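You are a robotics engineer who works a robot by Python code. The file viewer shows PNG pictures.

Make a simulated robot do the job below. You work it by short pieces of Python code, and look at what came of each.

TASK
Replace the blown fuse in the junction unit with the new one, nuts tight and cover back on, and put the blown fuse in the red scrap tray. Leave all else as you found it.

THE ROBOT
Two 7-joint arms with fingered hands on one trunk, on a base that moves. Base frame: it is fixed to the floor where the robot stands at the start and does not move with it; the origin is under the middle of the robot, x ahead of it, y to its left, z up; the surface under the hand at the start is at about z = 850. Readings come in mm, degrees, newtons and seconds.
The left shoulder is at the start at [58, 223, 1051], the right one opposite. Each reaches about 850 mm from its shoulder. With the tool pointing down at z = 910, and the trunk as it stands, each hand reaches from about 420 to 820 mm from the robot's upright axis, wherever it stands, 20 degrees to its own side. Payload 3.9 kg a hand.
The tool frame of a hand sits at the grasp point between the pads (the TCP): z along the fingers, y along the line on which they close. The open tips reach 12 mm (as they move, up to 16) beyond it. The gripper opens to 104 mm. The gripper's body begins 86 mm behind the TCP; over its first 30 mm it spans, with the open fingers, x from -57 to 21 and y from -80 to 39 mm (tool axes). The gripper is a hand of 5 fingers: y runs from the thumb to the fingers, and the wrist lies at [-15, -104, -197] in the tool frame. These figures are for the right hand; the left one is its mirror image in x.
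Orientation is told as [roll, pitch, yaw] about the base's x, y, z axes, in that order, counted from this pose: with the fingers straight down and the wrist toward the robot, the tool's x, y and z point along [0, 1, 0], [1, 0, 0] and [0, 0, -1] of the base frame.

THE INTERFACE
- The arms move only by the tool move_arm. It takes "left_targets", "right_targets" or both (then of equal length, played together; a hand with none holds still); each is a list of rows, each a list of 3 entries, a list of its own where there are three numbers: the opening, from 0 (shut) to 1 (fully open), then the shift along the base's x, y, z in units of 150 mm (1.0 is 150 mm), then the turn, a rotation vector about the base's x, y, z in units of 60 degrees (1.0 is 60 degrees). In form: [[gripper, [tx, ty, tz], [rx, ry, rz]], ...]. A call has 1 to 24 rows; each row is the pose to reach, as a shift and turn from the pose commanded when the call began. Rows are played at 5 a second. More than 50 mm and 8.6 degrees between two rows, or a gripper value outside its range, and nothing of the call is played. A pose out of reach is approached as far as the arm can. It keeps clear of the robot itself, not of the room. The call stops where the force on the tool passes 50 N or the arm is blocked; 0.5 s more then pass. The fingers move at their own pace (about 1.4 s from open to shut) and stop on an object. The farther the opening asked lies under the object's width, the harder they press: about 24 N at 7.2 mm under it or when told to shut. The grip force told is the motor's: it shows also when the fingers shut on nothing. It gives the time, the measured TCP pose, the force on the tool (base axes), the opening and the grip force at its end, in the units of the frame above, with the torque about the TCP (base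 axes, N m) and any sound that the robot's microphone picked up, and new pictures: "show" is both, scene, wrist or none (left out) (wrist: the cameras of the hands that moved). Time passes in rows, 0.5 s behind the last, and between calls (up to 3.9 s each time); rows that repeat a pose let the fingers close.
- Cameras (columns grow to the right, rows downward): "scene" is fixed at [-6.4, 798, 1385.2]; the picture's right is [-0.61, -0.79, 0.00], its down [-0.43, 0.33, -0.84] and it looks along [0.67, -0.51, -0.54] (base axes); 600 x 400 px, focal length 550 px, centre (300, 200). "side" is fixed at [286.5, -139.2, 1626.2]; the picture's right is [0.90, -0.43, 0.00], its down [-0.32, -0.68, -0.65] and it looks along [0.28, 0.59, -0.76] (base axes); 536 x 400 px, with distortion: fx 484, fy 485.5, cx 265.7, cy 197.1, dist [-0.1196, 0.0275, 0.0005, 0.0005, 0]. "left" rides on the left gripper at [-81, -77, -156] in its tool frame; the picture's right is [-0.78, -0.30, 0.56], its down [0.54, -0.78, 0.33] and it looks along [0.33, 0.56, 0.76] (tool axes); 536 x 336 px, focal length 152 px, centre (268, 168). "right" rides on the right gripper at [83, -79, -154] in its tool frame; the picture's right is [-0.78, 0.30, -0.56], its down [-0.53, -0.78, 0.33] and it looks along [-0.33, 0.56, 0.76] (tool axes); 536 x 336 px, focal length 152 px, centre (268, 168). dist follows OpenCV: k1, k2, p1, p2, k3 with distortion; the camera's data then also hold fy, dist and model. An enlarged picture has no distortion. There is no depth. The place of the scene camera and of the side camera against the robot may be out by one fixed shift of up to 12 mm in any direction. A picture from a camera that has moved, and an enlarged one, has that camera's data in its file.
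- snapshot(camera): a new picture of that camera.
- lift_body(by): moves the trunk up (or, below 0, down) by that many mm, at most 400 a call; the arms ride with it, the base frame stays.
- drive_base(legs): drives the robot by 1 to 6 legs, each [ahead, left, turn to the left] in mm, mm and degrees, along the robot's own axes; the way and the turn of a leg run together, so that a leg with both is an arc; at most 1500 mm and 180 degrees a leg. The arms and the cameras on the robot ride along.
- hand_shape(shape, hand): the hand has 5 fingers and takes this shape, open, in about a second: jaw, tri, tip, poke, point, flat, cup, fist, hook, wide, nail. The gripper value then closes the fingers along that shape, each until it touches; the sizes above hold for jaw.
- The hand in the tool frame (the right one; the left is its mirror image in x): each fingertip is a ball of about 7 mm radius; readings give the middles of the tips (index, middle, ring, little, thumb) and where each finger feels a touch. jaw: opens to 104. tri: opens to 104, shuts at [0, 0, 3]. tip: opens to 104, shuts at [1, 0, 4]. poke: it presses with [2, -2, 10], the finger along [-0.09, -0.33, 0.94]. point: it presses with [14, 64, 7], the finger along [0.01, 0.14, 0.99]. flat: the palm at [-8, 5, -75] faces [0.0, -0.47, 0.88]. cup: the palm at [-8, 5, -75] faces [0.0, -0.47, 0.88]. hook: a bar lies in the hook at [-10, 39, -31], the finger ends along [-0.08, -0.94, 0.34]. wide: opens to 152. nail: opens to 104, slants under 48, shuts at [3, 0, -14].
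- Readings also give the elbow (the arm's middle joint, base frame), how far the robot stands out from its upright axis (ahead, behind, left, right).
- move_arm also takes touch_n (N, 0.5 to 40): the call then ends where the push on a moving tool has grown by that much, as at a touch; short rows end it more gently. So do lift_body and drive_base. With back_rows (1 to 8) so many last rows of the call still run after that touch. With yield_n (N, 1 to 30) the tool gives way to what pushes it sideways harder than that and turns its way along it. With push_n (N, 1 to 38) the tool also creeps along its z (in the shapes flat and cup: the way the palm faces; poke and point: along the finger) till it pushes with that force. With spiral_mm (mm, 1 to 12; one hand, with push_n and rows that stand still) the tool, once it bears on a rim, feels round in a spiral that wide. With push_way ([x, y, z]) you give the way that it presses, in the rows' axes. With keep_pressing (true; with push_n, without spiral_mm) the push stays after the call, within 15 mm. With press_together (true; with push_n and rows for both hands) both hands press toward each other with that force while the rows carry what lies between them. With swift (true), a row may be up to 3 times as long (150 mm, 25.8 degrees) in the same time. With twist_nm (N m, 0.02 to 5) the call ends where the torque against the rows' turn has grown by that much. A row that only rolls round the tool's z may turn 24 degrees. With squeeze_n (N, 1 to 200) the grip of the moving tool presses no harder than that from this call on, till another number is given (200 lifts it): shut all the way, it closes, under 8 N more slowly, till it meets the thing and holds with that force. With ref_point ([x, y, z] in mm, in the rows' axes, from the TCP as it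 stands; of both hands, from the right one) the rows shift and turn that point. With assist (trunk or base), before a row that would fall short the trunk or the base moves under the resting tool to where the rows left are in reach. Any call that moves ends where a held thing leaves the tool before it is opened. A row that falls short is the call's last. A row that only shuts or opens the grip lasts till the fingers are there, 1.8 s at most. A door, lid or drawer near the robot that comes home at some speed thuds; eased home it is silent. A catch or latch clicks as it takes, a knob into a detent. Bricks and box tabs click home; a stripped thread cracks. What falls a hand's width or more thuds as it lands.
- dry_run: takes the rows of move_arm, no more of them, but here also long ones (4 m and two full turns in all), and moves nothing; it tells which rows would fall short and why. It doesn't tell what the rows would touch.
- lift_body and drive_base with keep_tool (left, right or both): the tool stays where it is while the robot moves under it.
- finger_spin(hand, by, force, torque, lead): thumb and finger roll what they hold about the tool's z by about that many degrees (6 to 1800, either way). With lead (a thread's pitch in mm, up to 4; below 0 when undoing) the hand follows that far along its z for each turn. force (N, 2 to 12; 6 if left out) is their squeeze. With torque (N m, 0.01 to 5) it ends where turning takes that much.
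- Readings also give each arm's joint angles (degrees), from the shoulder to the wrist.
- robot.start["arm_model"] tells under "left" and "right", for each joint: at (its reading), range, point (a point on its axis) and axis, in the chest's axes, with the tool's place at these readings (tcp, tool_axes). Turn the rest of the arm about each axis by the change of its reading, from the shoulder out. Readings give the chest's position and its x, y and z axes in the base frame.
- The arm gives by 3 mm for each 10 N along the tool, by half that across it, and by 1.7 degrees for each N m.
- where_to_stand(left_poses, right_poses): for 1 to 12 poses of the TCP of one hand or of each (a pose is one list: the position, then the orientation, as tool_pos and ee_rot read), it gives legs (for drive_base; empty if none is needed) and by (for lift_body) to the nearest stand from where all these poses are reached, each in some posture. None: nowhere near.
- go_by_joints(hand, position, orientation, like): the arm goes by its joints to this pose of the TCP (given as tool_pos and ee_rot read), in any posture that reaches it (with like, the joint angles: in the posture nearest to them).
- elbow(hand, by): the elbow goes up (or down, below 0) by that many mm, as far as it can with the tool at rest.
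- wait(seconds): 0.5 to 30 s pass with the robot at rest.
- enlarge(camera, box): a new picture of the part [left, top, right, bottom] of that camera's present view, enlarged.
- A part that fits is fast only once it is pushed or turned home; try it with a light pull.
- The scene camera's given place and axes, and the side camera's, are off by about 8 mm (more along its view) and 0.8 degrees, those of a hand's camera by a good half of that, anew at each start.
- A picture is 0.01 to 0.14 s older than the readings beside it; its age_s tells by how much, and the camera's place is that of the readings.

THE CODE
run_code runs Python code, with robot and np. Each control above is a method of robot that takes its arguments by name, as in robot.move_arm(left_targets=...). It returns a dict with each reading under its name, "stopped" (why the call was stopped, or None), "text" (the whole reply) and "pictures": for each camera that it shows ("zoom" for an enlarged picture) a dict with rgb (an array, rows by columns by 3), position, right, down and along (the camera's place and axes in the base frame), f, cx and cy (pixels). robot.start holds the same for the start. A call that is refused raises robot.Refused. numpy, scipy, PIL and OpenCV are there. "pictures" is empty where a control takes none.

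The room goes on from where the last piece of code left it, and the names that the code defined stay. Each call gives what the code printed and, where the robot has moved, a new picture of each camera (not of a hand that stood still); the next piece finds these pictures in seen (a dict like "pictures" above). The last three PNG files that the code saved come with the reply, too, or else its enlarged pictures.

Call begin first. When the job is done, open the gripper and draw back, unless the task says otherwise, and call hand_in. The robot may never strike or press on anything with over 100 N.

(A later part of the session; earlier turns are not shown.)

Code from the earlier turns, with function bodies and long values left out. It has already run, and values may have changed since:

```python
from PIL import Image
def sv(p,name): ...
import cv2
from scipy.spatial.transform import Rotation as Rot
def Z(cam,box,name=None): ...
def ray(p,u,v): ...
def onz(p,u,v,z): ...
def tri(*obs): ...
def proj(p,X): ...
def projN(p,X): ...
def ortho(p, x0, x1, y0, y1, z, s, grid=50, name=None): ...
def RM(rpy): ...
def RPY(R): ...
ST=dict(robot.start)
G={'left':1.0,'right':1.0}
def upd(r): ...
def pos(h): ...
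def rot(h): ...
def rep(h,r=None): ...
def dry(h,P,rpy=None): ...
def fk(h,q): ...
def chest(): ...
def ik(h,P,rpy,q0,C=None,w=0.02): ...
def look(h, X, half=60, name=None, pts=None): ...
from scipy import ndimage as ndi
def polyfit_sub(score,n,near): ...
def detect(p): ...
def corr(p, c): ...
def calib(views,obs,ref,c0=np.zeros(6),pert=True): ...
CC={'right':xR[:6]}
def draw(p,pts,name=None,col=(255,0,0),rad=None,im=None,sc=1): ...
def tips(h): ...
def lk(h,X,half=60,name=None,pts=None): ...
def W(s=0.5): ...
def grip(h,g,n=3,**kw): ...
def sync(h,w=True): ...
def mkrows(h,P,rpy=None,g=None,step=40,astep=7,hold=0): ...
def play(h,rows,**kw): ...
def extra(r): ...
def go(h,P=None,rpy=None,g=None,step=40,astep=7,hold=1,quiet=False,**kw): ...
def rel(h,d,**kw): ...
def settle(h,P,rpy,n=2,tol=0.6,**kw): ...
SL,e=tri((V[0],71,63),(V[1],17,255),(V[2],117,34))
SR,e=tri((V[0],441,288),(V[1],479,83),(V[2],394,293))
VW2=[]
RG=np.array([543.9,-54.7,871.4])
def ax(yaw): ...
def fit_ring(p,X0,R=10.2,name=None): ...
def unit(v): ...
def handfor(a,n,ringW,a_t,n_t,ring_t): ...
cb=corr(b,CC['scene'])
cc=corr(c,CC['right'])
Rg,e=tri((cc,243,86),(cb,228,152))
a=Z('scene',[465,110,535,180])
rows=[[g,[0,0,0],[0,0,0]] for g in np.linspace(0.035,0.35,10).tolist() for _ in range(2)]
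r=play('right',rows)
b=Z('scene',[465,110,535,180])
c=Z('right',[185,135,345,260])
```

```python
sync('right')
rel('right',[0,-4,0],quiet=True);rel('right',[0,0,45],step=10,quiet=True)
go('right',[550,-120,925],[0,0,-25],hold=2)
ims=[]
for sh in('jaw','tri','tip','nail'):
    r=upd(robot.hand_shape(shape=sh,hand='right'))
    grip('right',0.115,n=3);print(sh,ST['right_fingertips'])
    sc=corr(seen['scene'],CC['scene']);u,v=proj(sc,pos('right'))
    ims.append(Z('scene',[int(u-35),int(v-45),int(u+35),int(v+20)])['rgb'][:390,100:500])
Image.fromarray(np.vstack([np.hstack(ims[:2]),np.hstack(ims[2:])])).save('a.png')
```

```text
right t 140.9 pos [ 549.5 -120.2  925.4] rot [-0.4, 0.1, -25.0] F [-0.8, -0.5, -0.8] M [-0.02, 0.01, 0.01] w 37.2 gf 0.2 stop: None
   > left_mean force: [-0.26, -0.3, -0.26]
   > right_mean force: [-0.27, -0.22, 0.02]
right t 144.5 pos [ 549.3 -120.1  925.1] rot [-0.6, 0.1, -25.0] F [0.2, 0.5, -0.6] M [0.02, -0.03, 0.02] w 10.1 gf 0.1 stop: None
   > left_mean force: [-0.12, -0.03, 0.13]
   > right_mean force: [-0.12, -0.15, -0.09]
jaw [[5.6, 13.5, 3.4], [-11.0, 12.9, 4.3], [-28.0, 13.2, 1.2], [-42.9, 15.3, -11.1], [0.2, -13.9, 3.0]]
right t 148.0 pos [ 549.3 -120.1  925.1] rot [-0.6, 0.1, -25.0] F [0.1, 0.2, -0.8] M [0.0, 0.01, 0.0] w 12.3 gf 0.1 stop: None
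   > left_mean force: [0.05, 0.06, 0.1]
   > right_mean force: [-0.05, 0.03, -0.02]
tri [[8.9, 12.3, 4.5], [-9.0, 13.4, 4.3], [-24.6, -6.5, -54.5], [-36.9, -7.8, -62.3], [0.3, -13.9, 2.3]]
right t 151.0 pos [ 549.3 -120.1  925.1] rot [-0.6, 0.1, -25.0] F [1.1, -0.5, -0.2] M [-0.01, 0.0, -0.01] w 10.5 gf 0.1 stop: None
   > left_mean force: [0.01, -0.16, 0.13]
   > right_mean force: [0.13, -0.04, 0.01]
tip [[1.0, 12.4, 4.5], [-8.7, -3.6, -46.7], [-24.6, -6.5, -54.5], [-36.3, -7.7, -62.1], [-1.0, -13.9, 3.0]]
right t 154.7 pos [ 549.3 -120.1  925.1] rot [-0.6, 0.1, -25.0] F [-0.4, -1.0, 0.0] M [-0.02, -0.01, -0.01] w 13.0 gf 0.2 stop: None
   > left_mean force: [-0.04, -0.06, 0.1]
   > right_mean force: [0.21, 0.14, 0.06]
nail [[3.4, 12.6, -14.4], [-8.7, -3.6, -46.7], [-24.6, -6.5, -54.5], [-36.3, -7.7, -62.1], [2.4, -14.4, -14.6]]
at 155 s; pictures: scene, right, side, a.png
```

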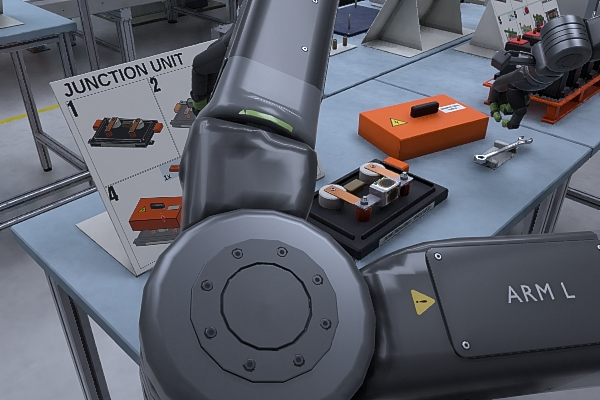

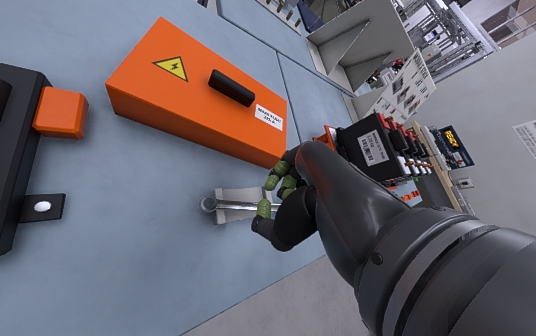

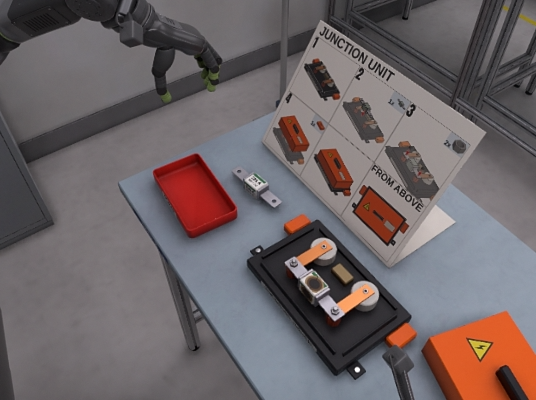

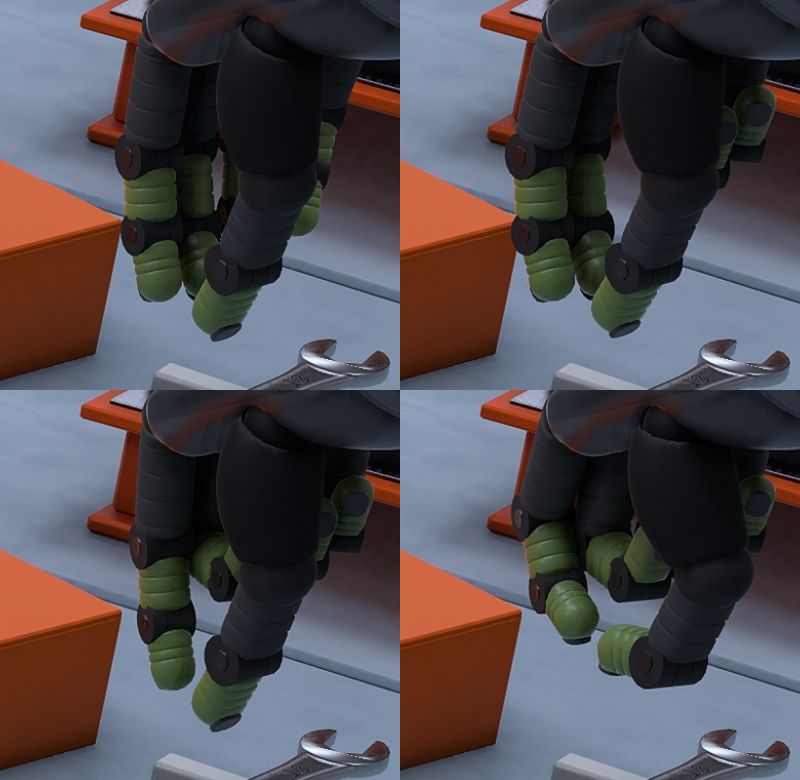

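```python
r=upd(robot.hand_shape(shape='tri',hand='right'));G['right']=1.0
grip('right',0.27,n=2)
go('right',[545,-165,935],[0,0,-15],hold=2);W()
pw=lk('right',None,pts=[[530,-45,870],[575,-45,870],[530,-230,870],[590,-230,870]])
ortho(pw,520,595,-240,-50,870,5,10,'a.png');
```

```text
right t 157.9 pos [ 549.3 -120.1  925.1] rot [-0.6, 0.1, -25.0] F [0.2, 0.0, 0.5] M [0.0, -0.01, 0.03] w 29.8 gf 0.0 stop: None
   > left_mean force: [0.0, -0.08, 0.01]
   > right_mean force: [0.01, 0.09, -0.01]
right t 159.0 pos [ 542.1 -165.4  936.7] rot [-0.4, -0.3, -15.0] F [0.4, -0.7, 0.7] M [-0.02, 0.01, -0.03] w 28.2 gf 0.2 stop: None
   > left_mean force: [-0.28, -0.14, -0.12]
   > right_mean force: [0.08, -0.05, 0.36]
at 159 s; pictures: scene, right, side, a.png
```

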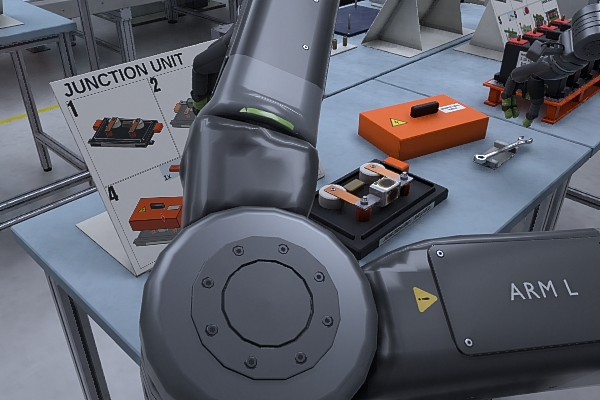

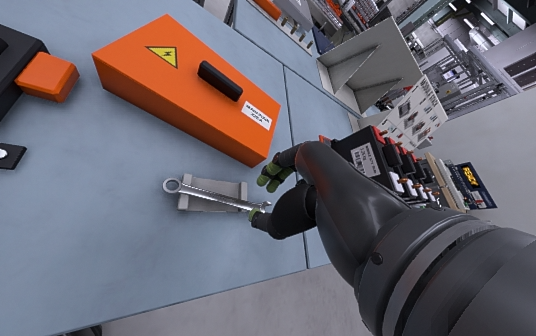

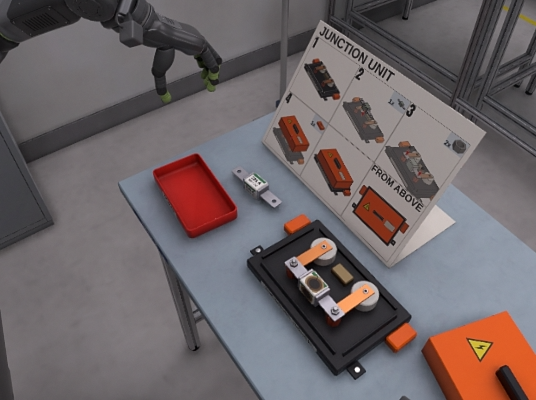

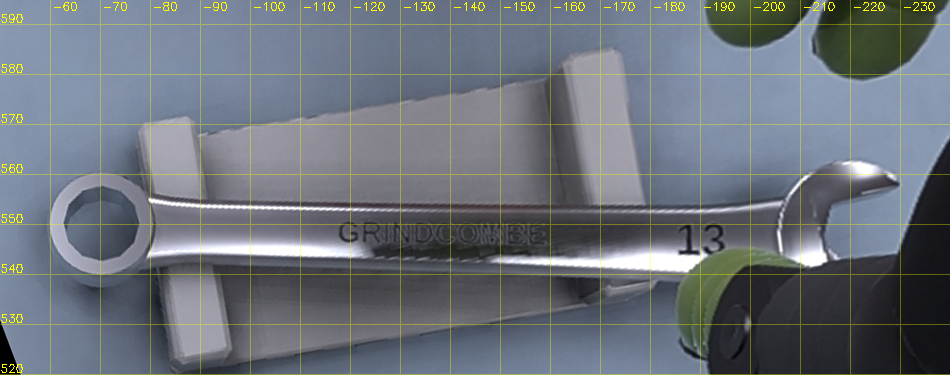

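```python
sync('right')
settle('right',[548.3,-142,890],[0,-3,-1],step=20)
settle('right',[548.3,-142,871.0],[0,-3,-1],step=5,touch_n=4)
grip('right',0.0,n=4,squeeze_n=12);print(ST['right_fingertips'])
ims=[Z('scene',[462,125,542,178])['rgb']]
rel('right',[0,0,6],step=3,hold=2);print(ST['right_fingertips'])
ims.append(Z('scene',[462,125,542,178])['rgb'])
w1=lk('right',[549,-90,876],half=35)
W(8);rep('right');extra(ST);print(ST['right_fingertips'])
ims.append(Z('scene',[462,125,542,178])['rgb'])
w2=lk('right',[549,-90,876],half=35)
Image.fromarray(np.vstack([i[50:330] for i in ims])).save('a.png');Image.fromarray(np.hstack([w1['rgb'],w2['rgb']])).save('b.png')
```

```text
right t 163.0 pos [ 548.  -140.9  890.7] rot [0.0, -2.9, -1.0] F [0.5, 0.0, -0.1] M [-0.03, 0.01, -0.01] w 28.2 gf 0.1 stop: None
right t 166.2 pos [ 548.2 -141.7  872.3] rot [0.0, -2.8, -1.0] F [0.2, -1.4, 0.3] M [0.02, 0.02, -0.02] w 28.2 gf 0.1 stop: None
right t 168.2 pos [ 547.6 -140.2  871.3] rot [0.0, -2.7, -1.0] F [-0.6, 0.7, 0.8] M [-0.01, -0.05, 0.01] w 10.5 gf 11.7 stop: None
   > left_mean force: [-0.02, -0.05, -0.08]
   > right_mean force: [-0.13, 0.03, 0.09]
   > right_touch: [[8.1, 6.4, 3.8], [-8.7, 7.7, 3.4], -, -, [0.4, -7.4, 3.0]]
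[[8.6, 10.4, 3.7], [-9.0, 11.1, 4.2], [-25.1, -6.7, -58.8], [-36.1, -8.1, -65.3], [-0.5, -11.8, 2.0]]
right t 169.3 pos [ 548.6 -140.4  878.1] rot [0.0, -2.7, -1.2] F [0.0, -0.2, -0.8] M [0.0, 0.02, 0.03] w 9.8 gf 12.4 stop: None
   > left_mean force: [0.25, -0.09, -0.29]
   > right_mean force: [0.18, 0.09, -0.77]
   > right_touch: [[8.0, 5.7, 3.6], [-8.9, 7.0, 3.6], -, -, [-0.8, -7.4, 3.0]]
[[8.6, 10.4, 3.7], [-9.0, 11.1, 4.2], [-25.3, -5.3, -65.4], [-37.1, -7.1, -70.0], [-1.6, -12.7, 3.6]]
right t 177.3 pos [ 548.6 -140.3  877.9] rot [0.0, -2.7, -1.0] F [-0.5, 0.3, -0.4] M [0.0, -0.06, 0.04] w 10.6 gf 12.4 stop: None
   > left_mean force: [0.0, -0.1, -0.03]
   > right_mean force: [-0.04, 0.0, -0.81]
   > right_touch: [[7.9, 5.7, 3.5], [-9.0, 4.4, 2.8], -, -, [0.1, -7.9, 2.2]]
[[9.2, 10.3, 2.1], [-8.8, 10.5, 3.5], [-25.1, -4.5, -64.2], [-37.2, -5.0, -69.9], [1.4, -14.3, 3.3]]
at 177 s; pictures: scene, right, side, a.png, b.png
```

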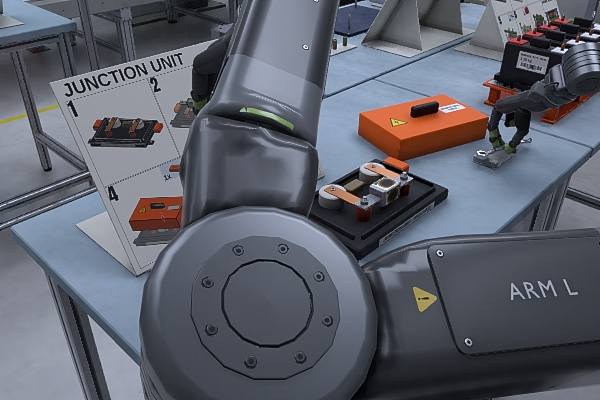

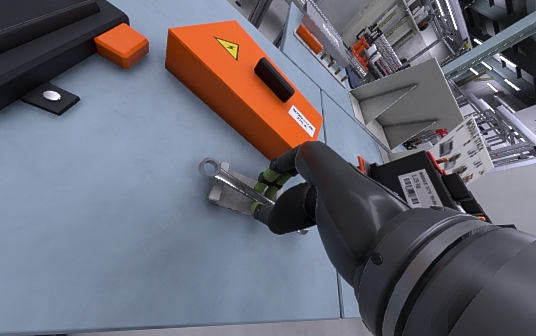

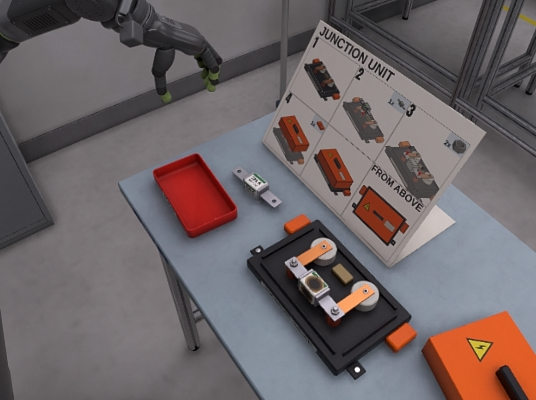

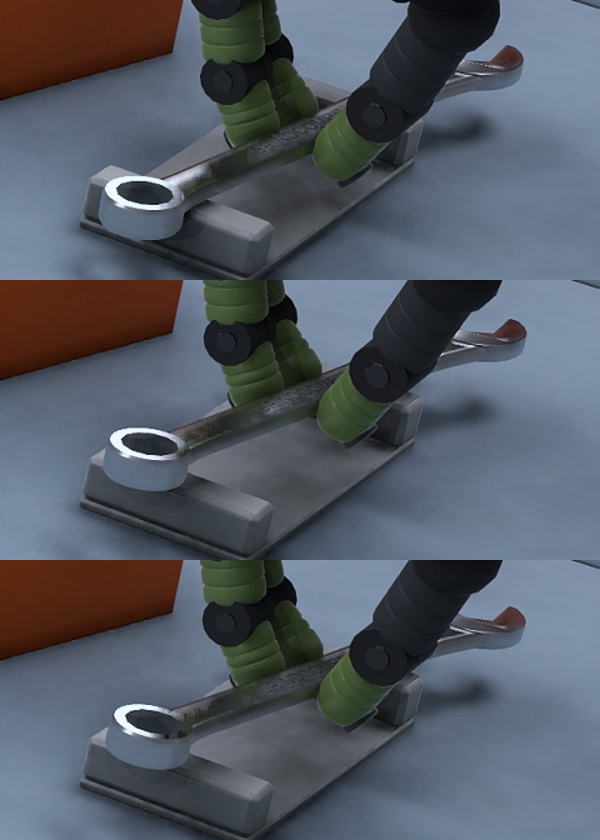

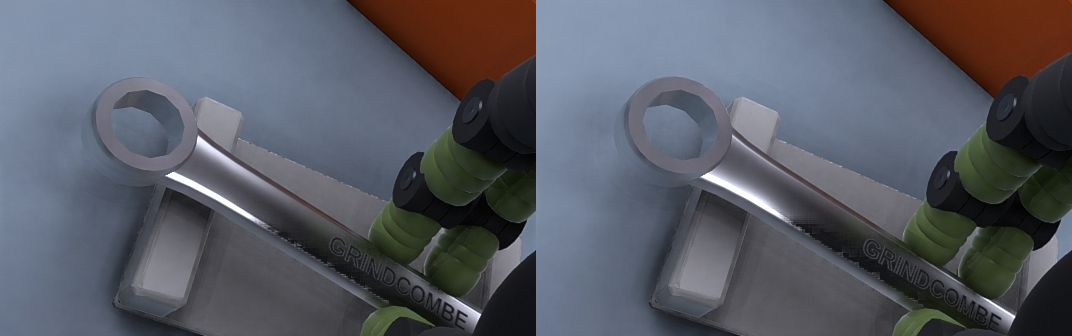

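```python
from scipy.optimize import minimize
def gradimg(p,sig):
    im=np.sqrt(p['rgb'].astype('f4').mean(2)+5)
    return ndi.gaussian_filter(im,sig,order=(0,1)),ndi.gaussian_filter(im,sig,order=(1,0))
def ngon(R,n,ph,z,m):
    a=np.radians(ph)+np.arange(n+1)*2*np.pi/n;V=np.c_[R*np.cos(a),R*np.sin(a),np.full(n+1,z)]
    t=(np.arange(m)+.5)/m
    P=(V[:-1,None]*(1-t)[None,:,None]+V[1:,None]*t[None,:,None]).reshape(-1,3)
    T=np.repeat(V[1:]-V[:-1],m,0);return P,T/np.linalg.norm(T,axis=1)[:,None]
def edge_score(p,gr,P,T,cap=1.2):
    u,v=projN(p,P);u2,v2=projN(p,P+T*.1);d=np.c_[u2-u,v2-v];d/=np.linalg.norm(d,axis=1)[:,None]+1e-9
    gx=ndi.map_coordinates(gr[0],[v,u],order=1);gy=ndi.map_coordinates(gr[1],[v,u],order=1)
    return np.sqrt(np.abs(-gx*d[:,1]+gy*d[:,0])+1e-3)
RD=dict(Ro=10.2,Ri=7.6,H=8.0)
def ring_curves(p,c,R,RD=RD):
    # R columns: x along wrench from handle to ring, z = top normal ; c = centre of the top face
    cam=R.T@(p['position']-c);out=[]
    P,T=ngon(RD['Ro'],60,0,0,1);out.append((P,T,np.ones(len(P))))
    P,T=ngon(RD['Ri'],12,0,0,5);out.append((P,T,np.ones(len(P))*1.5))
    P,T=ngon(RD['Ri'],12,0,-RD['H'],5);top=P+(cam-P)*(RD['H']/(cam[2]+RD['H']));w=np.clip((RD['Ri']*.95-np.linalg.norm(top[:,:2],axis=1))/.7,0,1);out.append((P,T,w))
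    P,T=ngon(RD['Ro']+.3,60,0,-RD['H']+.5,1);dd=cam[:2]-P[:,:2];w=np.clip(np.sum(dd*P[:,:2],1)/np.linalg.norm(dd,axis=1)/RD['Ro']*3,0,1)*(P[:,0]>-8);out.append((P,T,w))
    P,T,w=[np.concatenate(x) for x in zip(*out)]
    return c+P@R.T,T@R.T,w
def wR(yaw,tx_=0,ty_=0):
    # wrench frame with hand-like yaw (axis to ring = yaw+90), pitch (ring up +) and roll
    return Rot.from_euler('xyz',[ty_,-tx_,yaw+90],degrees=True).as_matrix()
def fit_ring(views,c,ang,sigs=(4,2,1),free=(0,1,2,3,4,5),name=None):
    x0=np.r_[c,ang].astype(float);free=list(free);scl=np.array([1,1,2,4,4,4.])
    for sg in sigs:
        grs=[gradimg(p,sg) for p in views]
        def f(d):
            x=x0.copy();x[free]+=d*scl[free];s=0
            for p,gr in zip(views,grs):
                P,T,w=ring_curves(p,x[:3],wR(*x[3:]));s+=(edge_score(p,gr,P,T)*w).sum()/w.sum()
            return -s
        n=len(free);r=minimize(f,np.zeros(n),method='Nelder-Mead',options=dict(initial_simplex=np.r_[np.zeros((1,n)),np.eye(n)*sg*.25],xatol=.01,fatol=1e-5,maxfev=1500))
        x0[free]+=r.x*scl[free]
    if name:
        ims=[]
        for p in views:
            P,T,w=ring_curves(p,x0[:3],wR(*x0[3:]));im=cv2.resize(p['rgb'],None,fx=3,fy=3,interpolation=cv2.INTER_CUBIC)
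            u,v=projN(p,P[w>.3])
            for a,b in zip(u,v): cv2.circle(im,(int((a+.5)*3),int((b+.5)*3)),1,(255,0,0),-1)
            u0,v0=(proj(p,x0[:3])*3).astype(int);im=np.pad(im,((300,300),(300,300),(0,0)));ims.append(im[v0+50:v0+550,u0+50:u0+550])
        Image.fromarray(np.hstack(ims)).save(name)
    return x0,-r.fun
for v in VW2: print(fit_ring([v],RG,[8.8,0,0]))
print(fit_ring(VW2,RG,[8.8,0,0],name='a.png'))
w3=lk('right',[553,-70,878],half=14)
u,v=proj(w3,[553,-70,878]);print(u,v);sv(w3,'b.png')
```

```text
(array([543.6, -54.3, 872.2,   8.1,   0.2,   4.1]), np.float64(0.734223673257355))
(array([544.1, -54.8, 870.1,   9.6,   2. ,  -4.8]), np.float64(1.3045666010049608))
(array([542.9, -55. , 872.8, -50.1,  -2.6,   1.8]), np.float64(1.2093098270594027))
(array([543.9, -54.8, 871.8,   8.3,  -0.3,   3.2]), np.float64(2.799565749876411))
220.23756707174516 185.95340445572302
at 177 s; pictures: a.png, b.png
```

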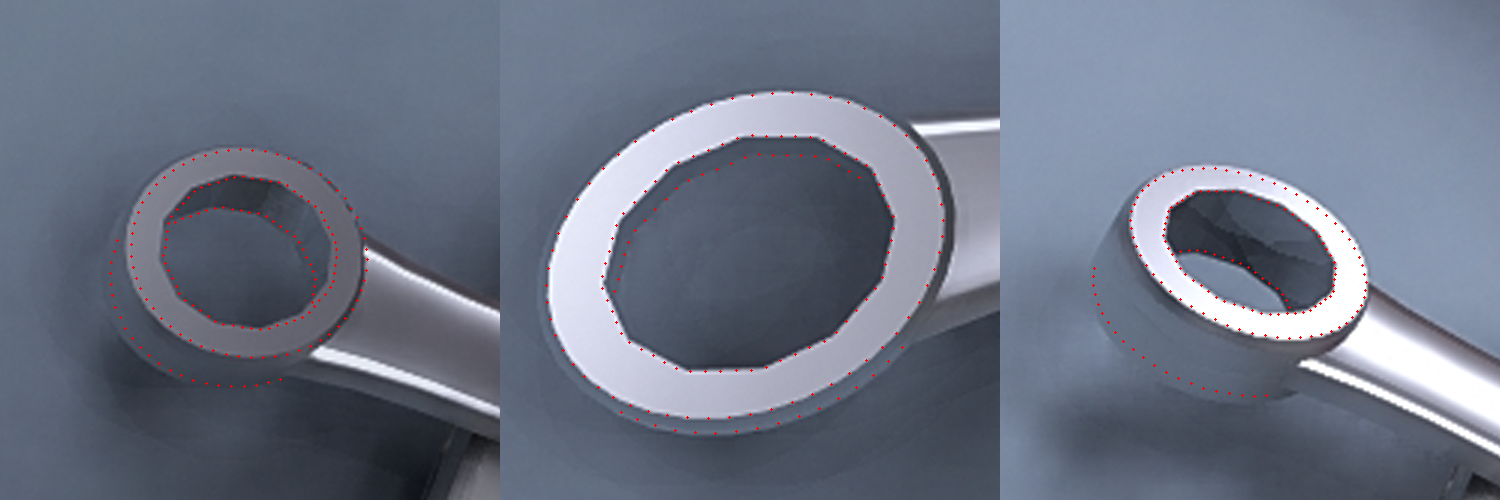

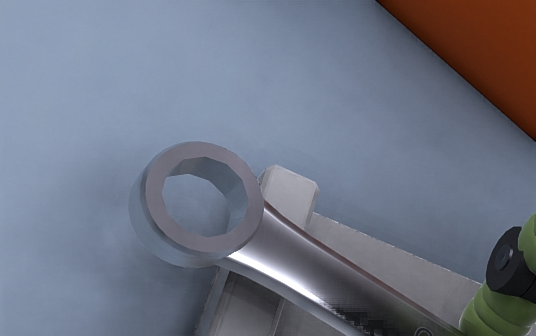

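```python
def ring_curves(p,c,R,RD=RD):
    cam=R.T@(p['position']-c);out=[]
    P,T=ngon(RD['Ro'],60,0,0,1);out.append((P,T,np.ones(len(P))))
    P,T=ngon(RD['Ri'],12,0,0,5);out.append((P,T,np.ones(len(P))*1.5))
    P,T=ngon(RD['Ri'],12,0,-RD['H'],5);dd=cam[:2]-P[:,:2];w=np.clip(-np.sum(dd*P[:,:2],1)/np.linalg.norm(dd,axis=1)/RD['Ri']*3-1.2,0,1)*2;out.append((P,T,w))
    P,T=ngon(RD['Rw'],60,0,-RD['H']+.6,1);dd=cam[:2]-P[:,:2];w=np.clip(np.sum(dd*P[:,:2],1)/np.linalg.norm(dd,axis=1)/RD['Ro']*3,0,1)*(P[:,0]>-8);out.append((P,T,w))
    P,T,w=[np.concatenate(x) for x in zip(*out)]
    return c+P@R.T,T@R.T,w
x0=np.r_[10.2,7.6,9,10.8,np.tile([543.9,-54.7],3)]
for sg in (2.5,1.2):
    grs=[gradimg(p,sg) for p in VW2]
    def f(x):
        D=dict(Ro=x[0],Ri=x[1],H=x[2],Rw=x[3]);s=0
        for k,(p,gr) in enumerate(zip(VW2,grs)):
            P,T,w=ring_curves(p,np.r_[x[4+2*k:6+2*k],871.4],wR(8.8),D);s+=(edge_score(p,gr,P,T)*w).sum()/w.sum()
        return -s
    x0=minimize(f,x0,method='Nelder-Mead',options=dict(initial_simplex=x0+np.r_[np.zeros((1,10)),np.eye(10)*.3],maxfev=3000,xatol=.005,fatol=1e-6)).x
print(x0.round(2).tolist());RD.update(Ro=x0[0],Ri=x0[1],H=x0[2],Rw=x0[3])
for v in VW2: print(fit_ring([v],RG,[8.8,0,0],sigs=(2.5,1.2)))
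c0=onz(w3,204,195,879);print(c0)
for r0 in(0,-10,10): print(fit_ring([w3],c0,[-2,0,r0],sigs=(2.5,1.2),name='a.png'))
```

```text
[10.19, 7.48, 9.38, 10.31, 543.91, -54.31, 543.99, -54.83, 544.52, -54.69]
(array([543.9, -54.3, 871.5,   8.1,  -0.7,   1. ]), np.float64(0.6646520709989334))
(array([543.7, -55. , 874.7,   9.5,   2.3,  -4.9]), np.float64(1.1052956942770742))
(array([545. , -54.6, 870.9,   8.6,   0.2,   0.1]), np.float64(1.1465181849348585))
[549.2 -68.4 879. ]
(array([546.9, -68.5, 883.5,   0.4,   3.6,  -2. ]), np.float64(0.504563381686564))
(array([547.1, -68.6, 883.1,  -9.9,   3.7,  -1.5]), np.float64(0.48299922345947843))
(array([547.1, -68.6, 883.2,   0.3,   3.7,  -2.1]), np.float64(0.5055240262250111))
at 177 s; pictures: a.png
```

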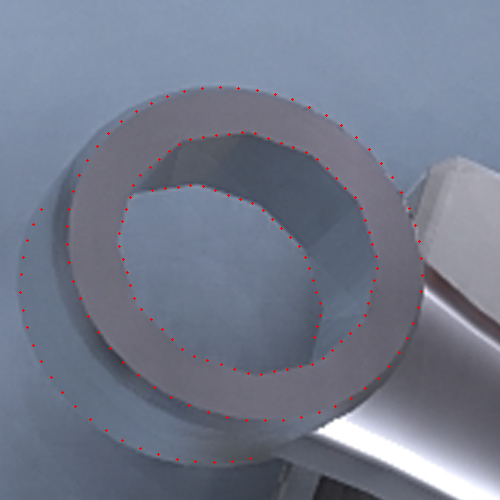

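```python
def inhand(x,h='right'):
    # returns ring centre and wrench rotation in the commanded tool frame, via the measured pose
    return rot(h).T@(x[:3]-pos(h)),rot(h).T@wR(*x[3:])
def hand_for(ih,c,yaw,pitch=0,roll=0):
    R=wR(yaw,pitch,roll)@ih[1].T
    return np.array(c)-R@ih[0],R
x,_=fit_ring([w3],[547,-68.6,883.3],[0.3,3.7,-2],sigs=(1.2,));x[3]=0.0
IH=inhand(x);print(IH[0])
sync('right',False)
P,R=hand_for(IH,[542.4,-45,878],8.8);print(P,RPY(R))
go('right',P,R,step=6,astep=2,hold=2)
go('right',P-[0,0,7],R,step=1.5,touch_n=2.5,hold=2)
grip('right',0.27,n=3)
rel('right',[0,0,12],step=6,hold=2,quiet=True);W()
w=lk('right',[542.4,-45,871.4],half=14)
x,sc_=fit_ring([w],[542.4,-45,871.4],[8.8,0,0],free=(0,1,3),name='a.png');print(x,sc_)
pw=lk('right',[550,-90,870],half=45);ortho(pw,520,585,-170,-30,870,6,10,'b.png');
```

```text
[71.7 -2.6 -5.5]
[ 554.9 -115.9  876.9] [-3.5 -0.7  8. ]
right t 178.8 pos [ 554.8 -117.1  876.3] rot [-3.6, -1.1, 7.8] F [0.3, -0.6, -1.9] M [0.01, -0.03, -0.05] w 10.6 gf 11.8 stop: None
   > left_mean force: [-0.42, 0.19, -0.16]
   > right_mean force: [-0.49, 0.35, -1.11]
   > right_touch: [[7.4, 5.1, 1.9], [-9.0, 5.1, 2.9], -, -, [1.1, -8.1, 2.7]]
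right t 180.7 pos [ 555.5 -116.1  871.7] rot [-3.6, -1.1, 7.8] F [-0.6, 0.9, 1.5] M [0.03, 0.02, 0.0] w 9.9 gf 11.9 stop: stopped in row 7 (right hand): the force on the tool changed by as much as was asked; the commanded pose now lies on the row's line, as far along as the tool got
   > left_mean force: [-0.11, -0.23, -0.13]
   > right_mean force: [-0.56, -0.4, 1.89]
   > right_touch: [[9.5, 5.5, 2.4], [-8.7, 4.6, 2.4], -, -, [-0.2, -7.5, 2.6]]
   > stopped in row 7 (right hand): the force on the tool changed by as much as was asked; the commanded pose now lies on the row's line, as far along as the tool got
right t 182.8 pos [ 555.7 -115.6  871.2] rot [-3.6, -1.3, 7.6] F [-0.4, 1.0, 0.5] M [0.02, -0.02, -0.01] w 27.4 gf 0.0 stop: None
   > left_mean force: [-0.04, -0.25, 0.04]
   > right_mean force: [0.12, 0.26, 0.33]
[542.1 -43.8 871.4   4.7   0.    0. ] 0.24989885729360886
at 184 s; pictures: scene, right, side, a.png, b.png
```

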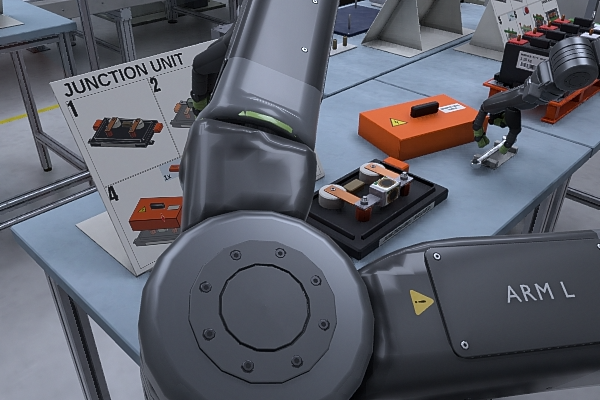

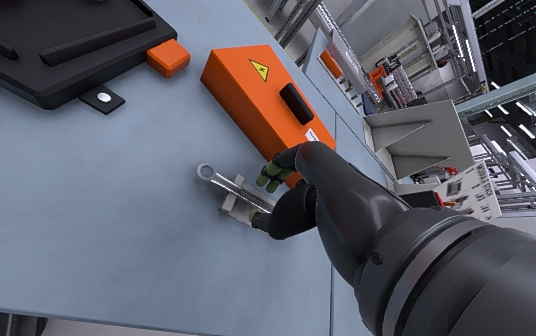

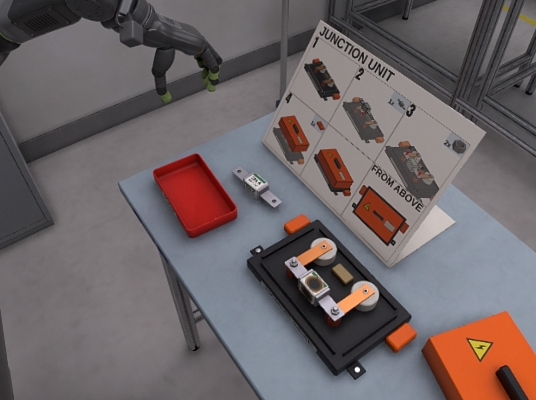

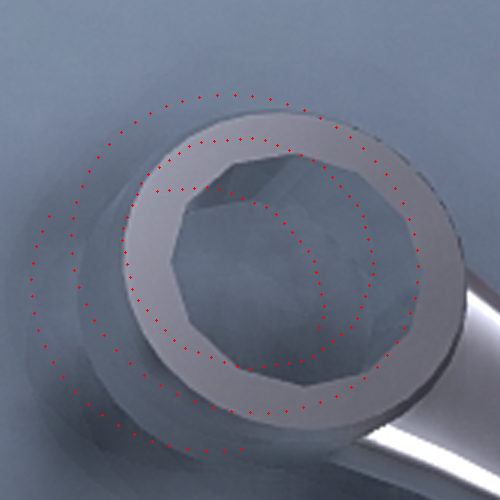

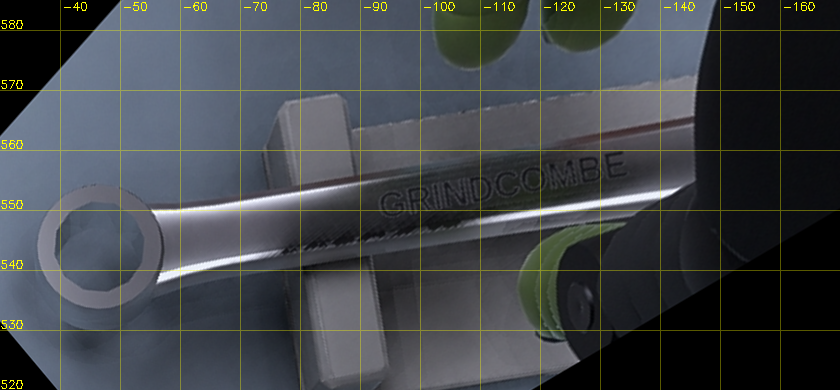

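```python
q=np.array(ST['right_joint angles']);cp,cR=chest()
for dy in(0,60):
  for S,yaws in((SR,(16,-14,-44,-74)),(SL,(-44,-60,-74,-90))):
    for yw in yaws:
        tx,ty=ax(yw);P=np.r_[S[:2],907]-88*tx
        print(dy,yw,P,*ik('right',P,[0,-3,yw],q,(cp+[0,dy,0],cR)))
for yw in(-44,-74,-90):
    tx,ty=ax(yw);P=np.r_[SL[:2],907]-88*tx;dry('right',P,[0,-3,yw])
```

```text
0 16 [572.2  71.2 907. ] [  90.9   37.9  -99.2   96.1 -125.4   53.2 -123.7] 0.0011262782230998126 38.648561129846385 [ 293.6 -218.1 1151.7]
0 -14 [526.6  70.4 907. ] [  97.3   32.  -107.8  106.2 -131.8   76.6  -81.5] 0.002323505756630674 32.23593704953632 [ 310.5 -190.  1180.3]
0 -44 [486.8  92.5 907. ] [ 107.2   15.5 -119.3  103.2 -112.3   89.   -46.2] 0.0018797869141202977 25.95643511352398 [ 335.6 -103.3 1234.1]
0 -74 [463.3 131.5 907. ] [ 108.     0.7 -121.3   87.8  -88.9   97.   -24.6] 0.0030984439096179597 17.983865696821226 [ 342.   -19.7 1239.8]
0 -44 [468.5 203.5 907. ] [ 105.8   -2.7 -116.4   91.  -104.7   92.2  -42.4] 0.00311385607914546 20.326592038846016 [ 343.     0.7 1228.8]
0 -60 [453.4 222.8 907. ] [ 104.9  -10.  -116.4   81.4  -94.3   98.2  -32.1] 0.0049701336302384585 13.017977511488159 [ 337.2   41.9 1222.6]
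0 -74 [445.  242.5 907. ] [ 102.5  -15.9 -115.7   70.   -87.1  103.8  -24.9] 0.007580896256778366 7.108109576864511 [ 330.1   74.5 1208.1]
0 -90 [441.6 266.8 907. ] [  97.9  -22.8 -114.    53.1  -82.2  110.7  -18.7] 0.0134381715385162 0.2133170586097073 [ 317.6  111.3 1182.1]
60 16 [572.2  71.2 907. ] [  90.    46.1  -97.9   97.1 -122.1   50.  -131.9] 0.000974974900058036 40.11847614724326 [ 264.1 -194.9 1149.1]
60 -14 [526.6  70.4 907. ] [  93.7   42.7 -103.4  109.2 -134.6   74.9  -89.1] 0.00253849774444242 29.42102169431999 [ 277.3 -180.2 1163.1]
60 -44 [486.8  92.5 907. ] [ 106.3   26.6 -118.8  108.9 -118.1   89.2  -50.2] 0.0021437112195995503 25.774488273334484 [ 317.7 -103.5 1224.5]
60 -74 [463.3 131.5 907. ] [ 109.7   10.1 -123.4   96.1  -92.6   95.2  -25.1] 0.002138904441237936 19.82702660402279 [ 337.5  -13.5 1248.1]
60 -44 [468.5 203.5 907. ] [ 107.9    6.7 -119.   100.5 -107.4   90.1  -41.5] 0.0021168462403447583 24.921234428098572 [ 341.5    6.5 1240.1]
60 -60 [453.4 222.8 907. ] [ 108.2   -1.  -119.6   92.5  -95.2   94.8  -30.1] 0.0030572308051883042 20.154724186635647 [ 341.    50.7 1241.5]
60 -74 [445.  242.5 907. ] [ 106.7   -6.8 -119.1   83.   -86.    99.3  -22.1] 0.004475401985773163 15.655927772062185 [ 339.    83.5 1232.5]
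60 -90 [441.6 266.8 907. ] [ 103.4  -12.6 -118.1   69.5  -77.9  105.   -14.4] 0.007030802061862926 9.971719258639865 [ 335.1  116.2 1213.3]
every row is in reach
right fingertips at the last pose, as now bent (base frame): [[490.0, 195.0, 904.0], [478.0, 183.0, 904.0], [444.0, 193.0, 961.0], [435.0, 186.0, 968.0], [453.0, 219.0, 902.0]]
every row is in reach
right fingertips at the last pose, as now bent (base frame): [[460.0, 225.0, 904.0], [443.0, 220.0, 904.0], [418.0, 246.0, 961.0], [407.0, 244.0, 968.0], [439.0, 264.0, 902.0]]
every row is in reach
right fingertips at the last pose, as now bent (base frame): [[451.0, 246.0, 904.0], [434.0, 246.0, 904.0], [417.0, 277.0, 961.0], [406.0, 279.0, 968.0], [442.0, 289.0, 902.0]]
at 184 s; pictures: scene, side
```

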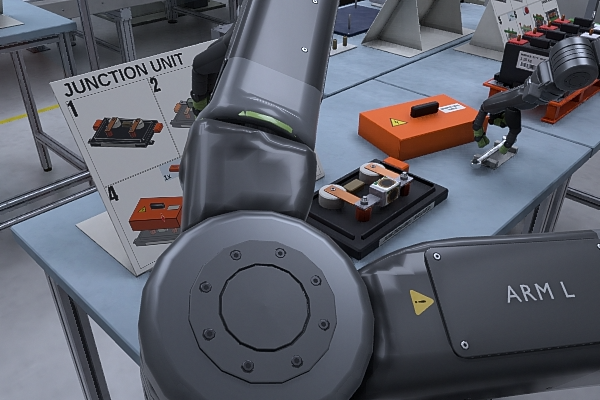

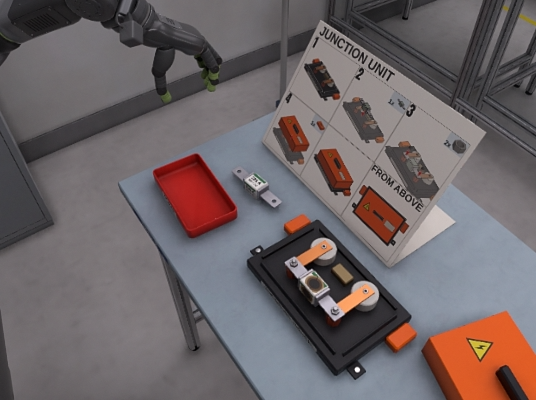

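```python
def find_ring(p,c,ang,rng=4,name=None,free=(0,1,2,3,4,5),others=()):
    gr=gradimg(p,1.5);R=wR(*ang);P,T,w=ring_curves(p,np.array(c,float),R);best=(-1,None)
    for dx in np.arange(-rng,rng+.1,.5):
        for dy in np.arange(-rng,rng+.1,.5):
            s=(edge_score(p,gr,P+[dx,dy,0],T)*w).sum()
            if s>best[0]:best=(s,np.array([dx,dy,0]))
    res=[fit_ring([p],np.array(c)+best[1],np.array(ang)+[d,0,0],sigs=(2,1.1),free=free) for d in(0,-7,7)]
    x,s=max(res,key=lambda r:r[1]);x[3]=ang[0]+(x[3]-ang[0]+15)%30-15
    if name: fit_ring([p],x[:3],x[3:],sigs=(1.1,),free=(0,1),name=name)
    return x,s
print(find_ring(w,[542.4,-45,871.4],[8.8,0,0]))
sync('right')
settle('right',[557.2,-133.4,880],[0,-3,9.3])
go('right',[557.2,-133.4,870.6],[0,-3,9.3],step=4,touch_n=4,hold=2);W();rep('right')
WR_PICK=(pos('right'),ST['right_ee_rot'])
grip('right',0.0,n=4,squeeze_n=12)
rel('right',[0,0,10],step=3,hold=2);W(2)
def ring_now(ih=None,name='a.png',rng=4,free=(0,1,2,3,4,5)):
    c=pos('right')+rot('right')@ih[0];R=rot('right')@ih[1]
    e=Rot.from_matrix(R).as_euler('xyz',degrees=True);ang=[e[2]-90,-e[1],e[0]]
    p=lk('right',c,half=14);x,s=find_ring(p,c,ang,rng,name,free)
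    print('ring',x,'score %.2f'%s,'in hand',inhand(x)[0]);return x,p
IH=(np.array([88,0,-0.5]),RM([0,-3,9.3]).T@wR(9.3))
x,p=ring_now(IH,rng=6);IH=inhand(x)
Z('scene',[462,120,542,173],'b.png');
```

```text
(array([542.6, -46.5, 872.6,  11.6,   0.8,   0.7]), np.float64(0.5577497013295581))
right t 187.3 pos [ 557.7 -134.5  880. ] rot [0.1, -3.0, 9.3] F [-0.4, 0.3, 0.1] M [-0.02, -0.01, -0.03] w 27.4 gf 0.1 stop: None
right t 188.5 pos [ 557.5 -132.4  869.7] rot [0.1, -3.0, 9.3] F [0.3, 0.4, 1.0] M [0.0, 0.02, 0.0] w 27.4 gf 0.1 stop: None
   > left_mean force: [0.25, -0.11, -0.08]
   > right_mean force: [-0.15, 0.35, -0.14]
right t 189.0 pos [ 557.4 -132.5  869.7] rot [0.1, -3.0, 9.3] F [-0.4, 0.7, 0.2] M [-0.02, 0.02, 0.01] w 27.4 gf 0.1 stop: None
right t 191.0 pos [ 557.4 -132.6  869.4] rot [0.1, -3.0, 9.3] F [-0.6, -0.8, 0.3] M [-0.01, 0.02, -0.02] w 3.5 gf 6.6 stop: None
   > left_mean force: [0.07, 0.13, -0.11]
   > right_mean force: [0.02, 0.19, 0.15]
right t 192.7 pos [ 558.1 -133.2  880.8] rot [0.1, -3.0, 9.3] F [0.3, 1.1, -1.4] M [-0.01, 0.0, -0.04] w 0.0 gf 12.2 stop: None
   > left_mean force: [0.19, -0.05, 0.09]
   > right_mean force: [0.23, -0.26, -0.61]
   > right_touch: [[6.0, 2.3, -1.6], -, -, -, -]
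ring [538.2 -45.9 881.1   4.9   1.3  -0.1] score 0.09 in hand [89.3 -5.6 -0.5]
at 195 s; pictures: scene, right, side, a.png, b.png
```

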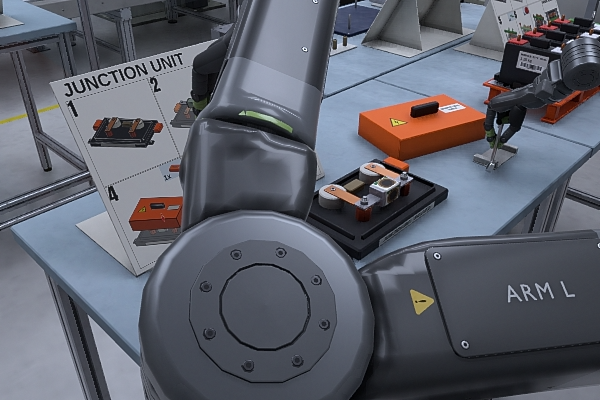

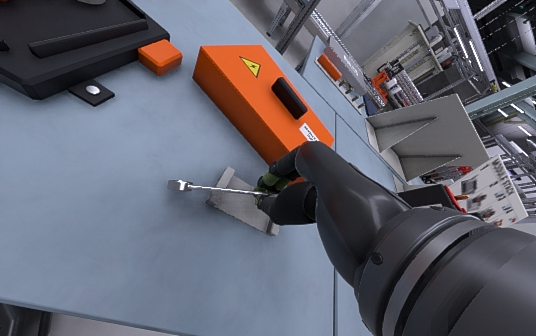

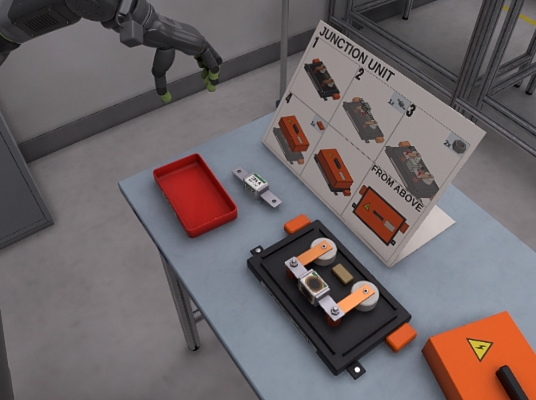

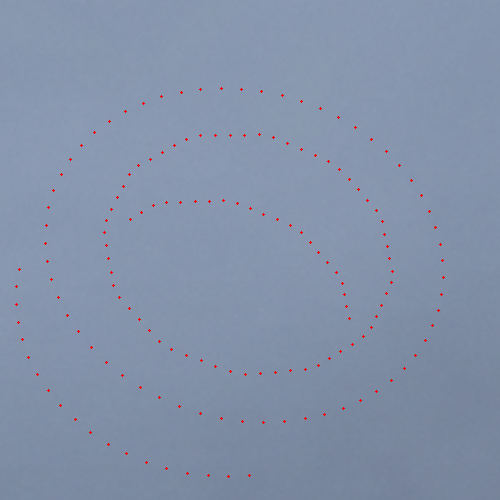

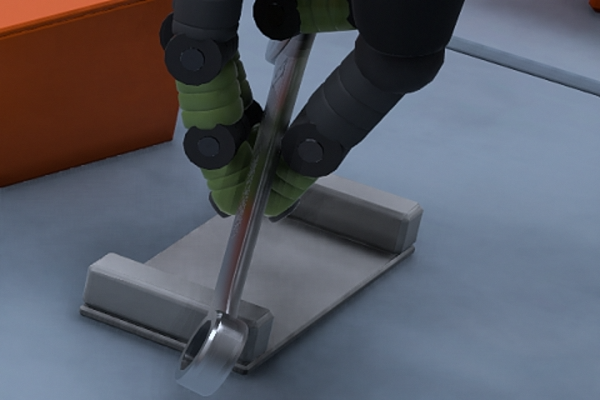

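```python
pa=corr(Z('right',[155,150,285,231],'a.png'),CC['right'])
ps=corr(Z('scene',[460,105,550,180],'b.png'),CC['scene'])
print(ST['right_fingertips'])
```

```text
[[7.8, 4.7, 3.3], [-9.2, 2.7, 2.7], [-25.3, -4.9, -65.3], [-37.3, -5.4, -70.9], [1.4, -1.6, 2.9]]
at 195 s; pictures: a.png, b.png
```

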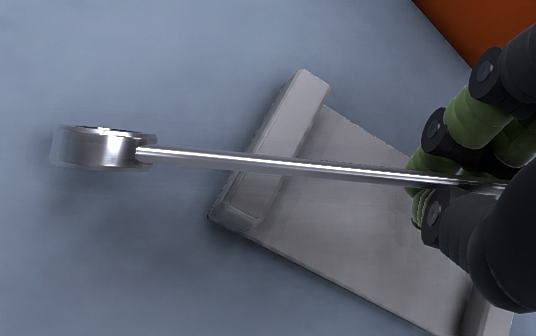

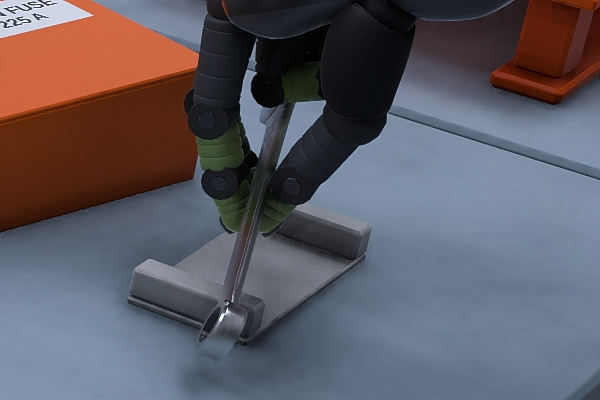

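```python
Rg,e=tri((pa,104,148),(ps,222,331));print(Rg,e)
# shank line: intersect the two viewing planes
def plane(p,a,b): o,d1=ray(p,*a);_,d2=ray(p,*b);return unit(np.cross(d1,d2))
a_w=unit(np.cross(plane(pa,(150,154),(480,188)),plane(ps,(229,300),(283,120))));a_w*=np.sign(a_w[1])
print(a_w.round(3).tolist(),'yaw',np.degrees(np.arctan2(-a_w[0],a_w[1])),'pitch',np.degrees(np.arcsin(a_w[2])))
print(Rg-88*a_w,Rg-160*a_w,pos('right'))
```

```text
[516.5 -54.6 869.1] [0.5, 0.5]
[-0.46, 0.845, -0.272] yaw 28.55153407644481 pitch -15.792075746050672
[ 556.9 -128.9  893.1] [ 590.1 -189.8  912.7] [ 558.1 -133.1  880.7]
at 195 s; pictures: none, as the robot has not moved
```

```python
sync('right')
Rh=rot('right');Ph=pos('right')
n_w=plane(pa,(150,154),(480,188));n_w*=np.sign(n_w[0]);n_w=unit(n_w-a_w*(n_w@a_w));print(n_w.round(2).tolist())
ring_t=Rh.T@(Rg-Ph);a_t=Rh.T@a_w;n_t=Rh.T@n_w
tx,ty=ax(9)
P,R=handfor(tx,ty*np.cos(np.radians(35))+np.array([0,0,1])*np.sin(np.radians(35)),[543,-49,890],a_t,n_t,ring_t);print(P,RPY(R))
go('right',P,R,step=4,astep=3,hold=2)
pa=corr(Z('right',[155,135,315,235],'a.png'),CC['right'])
ps=corr(Z('scene',[460,105,550,180],'b.png'),CC['scene'])
```

```text
[0.8, 0.53, 0.3]
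[ 559.7 -136.1  877.2] [ 20.7 -13.8 -10.9]
right t 197.8 pos [ 558.1 -136.4  876.2] rot [20.8, -13.8, -10.9] F [-0.5, 0.1, -0.7] M [-0.04, 0.01, -0.01] w 0.0 gf 11.5 stop: None
   > left_mean force: [0.09, -0.18, 0.08]
   > right_mean force: [0.08, -0.15, -0.75]
   > right_touch: [[6.0, 2.1, -2.1], -, -, -, -]
at 198 s; pictures: scene, right, side, a.png, b.png
```

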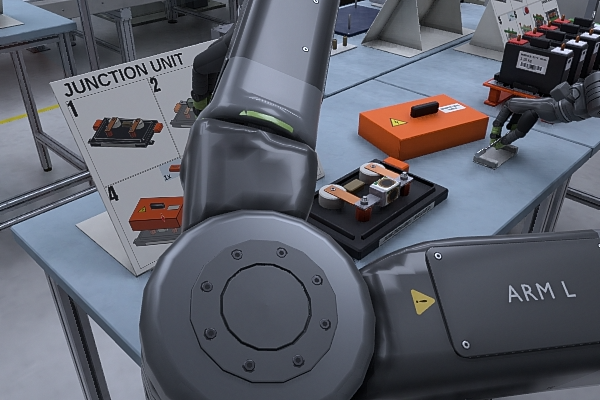

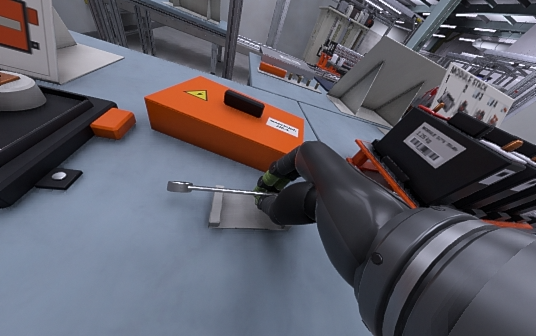

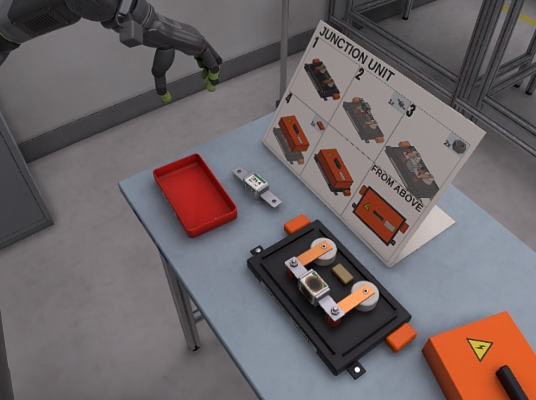

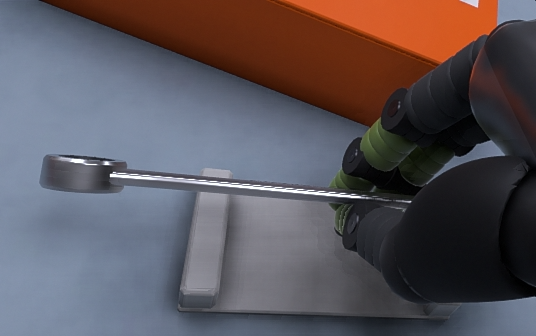

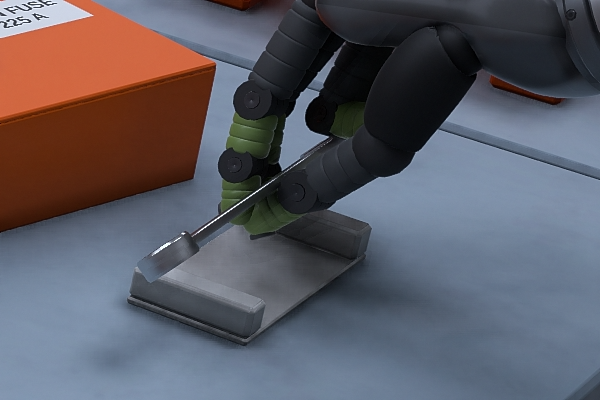

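```python
rel('right',[0,0,-7],step=1.5,touch_n=2.5,hold=2)
rows=[[g,[0,0,0],[0,0,0]] for g in np.linspace(0.03,0.27,9).tolist() for _ in range(2)]
r=play('right',rows);rep('right');extra(r)
ps=corr(Z('scene',[460,105,550,180],'b.png'),CC['scene'])
pa=corr(Z('right',[155,135,315,235],'a.png'),CC['right'])
```

```text
right t 199.3 pos [ 559.7 -135.7  869.2] rot [20.8, -13.9, -10.8] F [0.6, 0.0, -0.5] M [-0.01, 0.01, 0.04] w 0.0 gf 11.8 stop: None
   > left_mean force: [-0.36, -0.24, 0.23]
   > right_mean force: [-0.01, 0.1, -0.67]
   > right_touch: [[5.3, 1.5, -2.3], -, -, -, -]
right t 204.5 pos [ 558.8 -136.3  871.3] rot [20.8, -13.8, -10.8] F [1.2, -0.6, 2.9] M [-0.01, 0.02, 0.01] w 29.0 gf 0.1 stop: None
   > left_mean force: [-0.04, -0.1, -0.08]
   > right_mean force: [0.04, -0.08, 0.02]
   > right_touch: [-, -, -, -, [-4.6, -23.5, 11.4]]
at 204 s; pictures: scene, right, side, b.png, a.png
```

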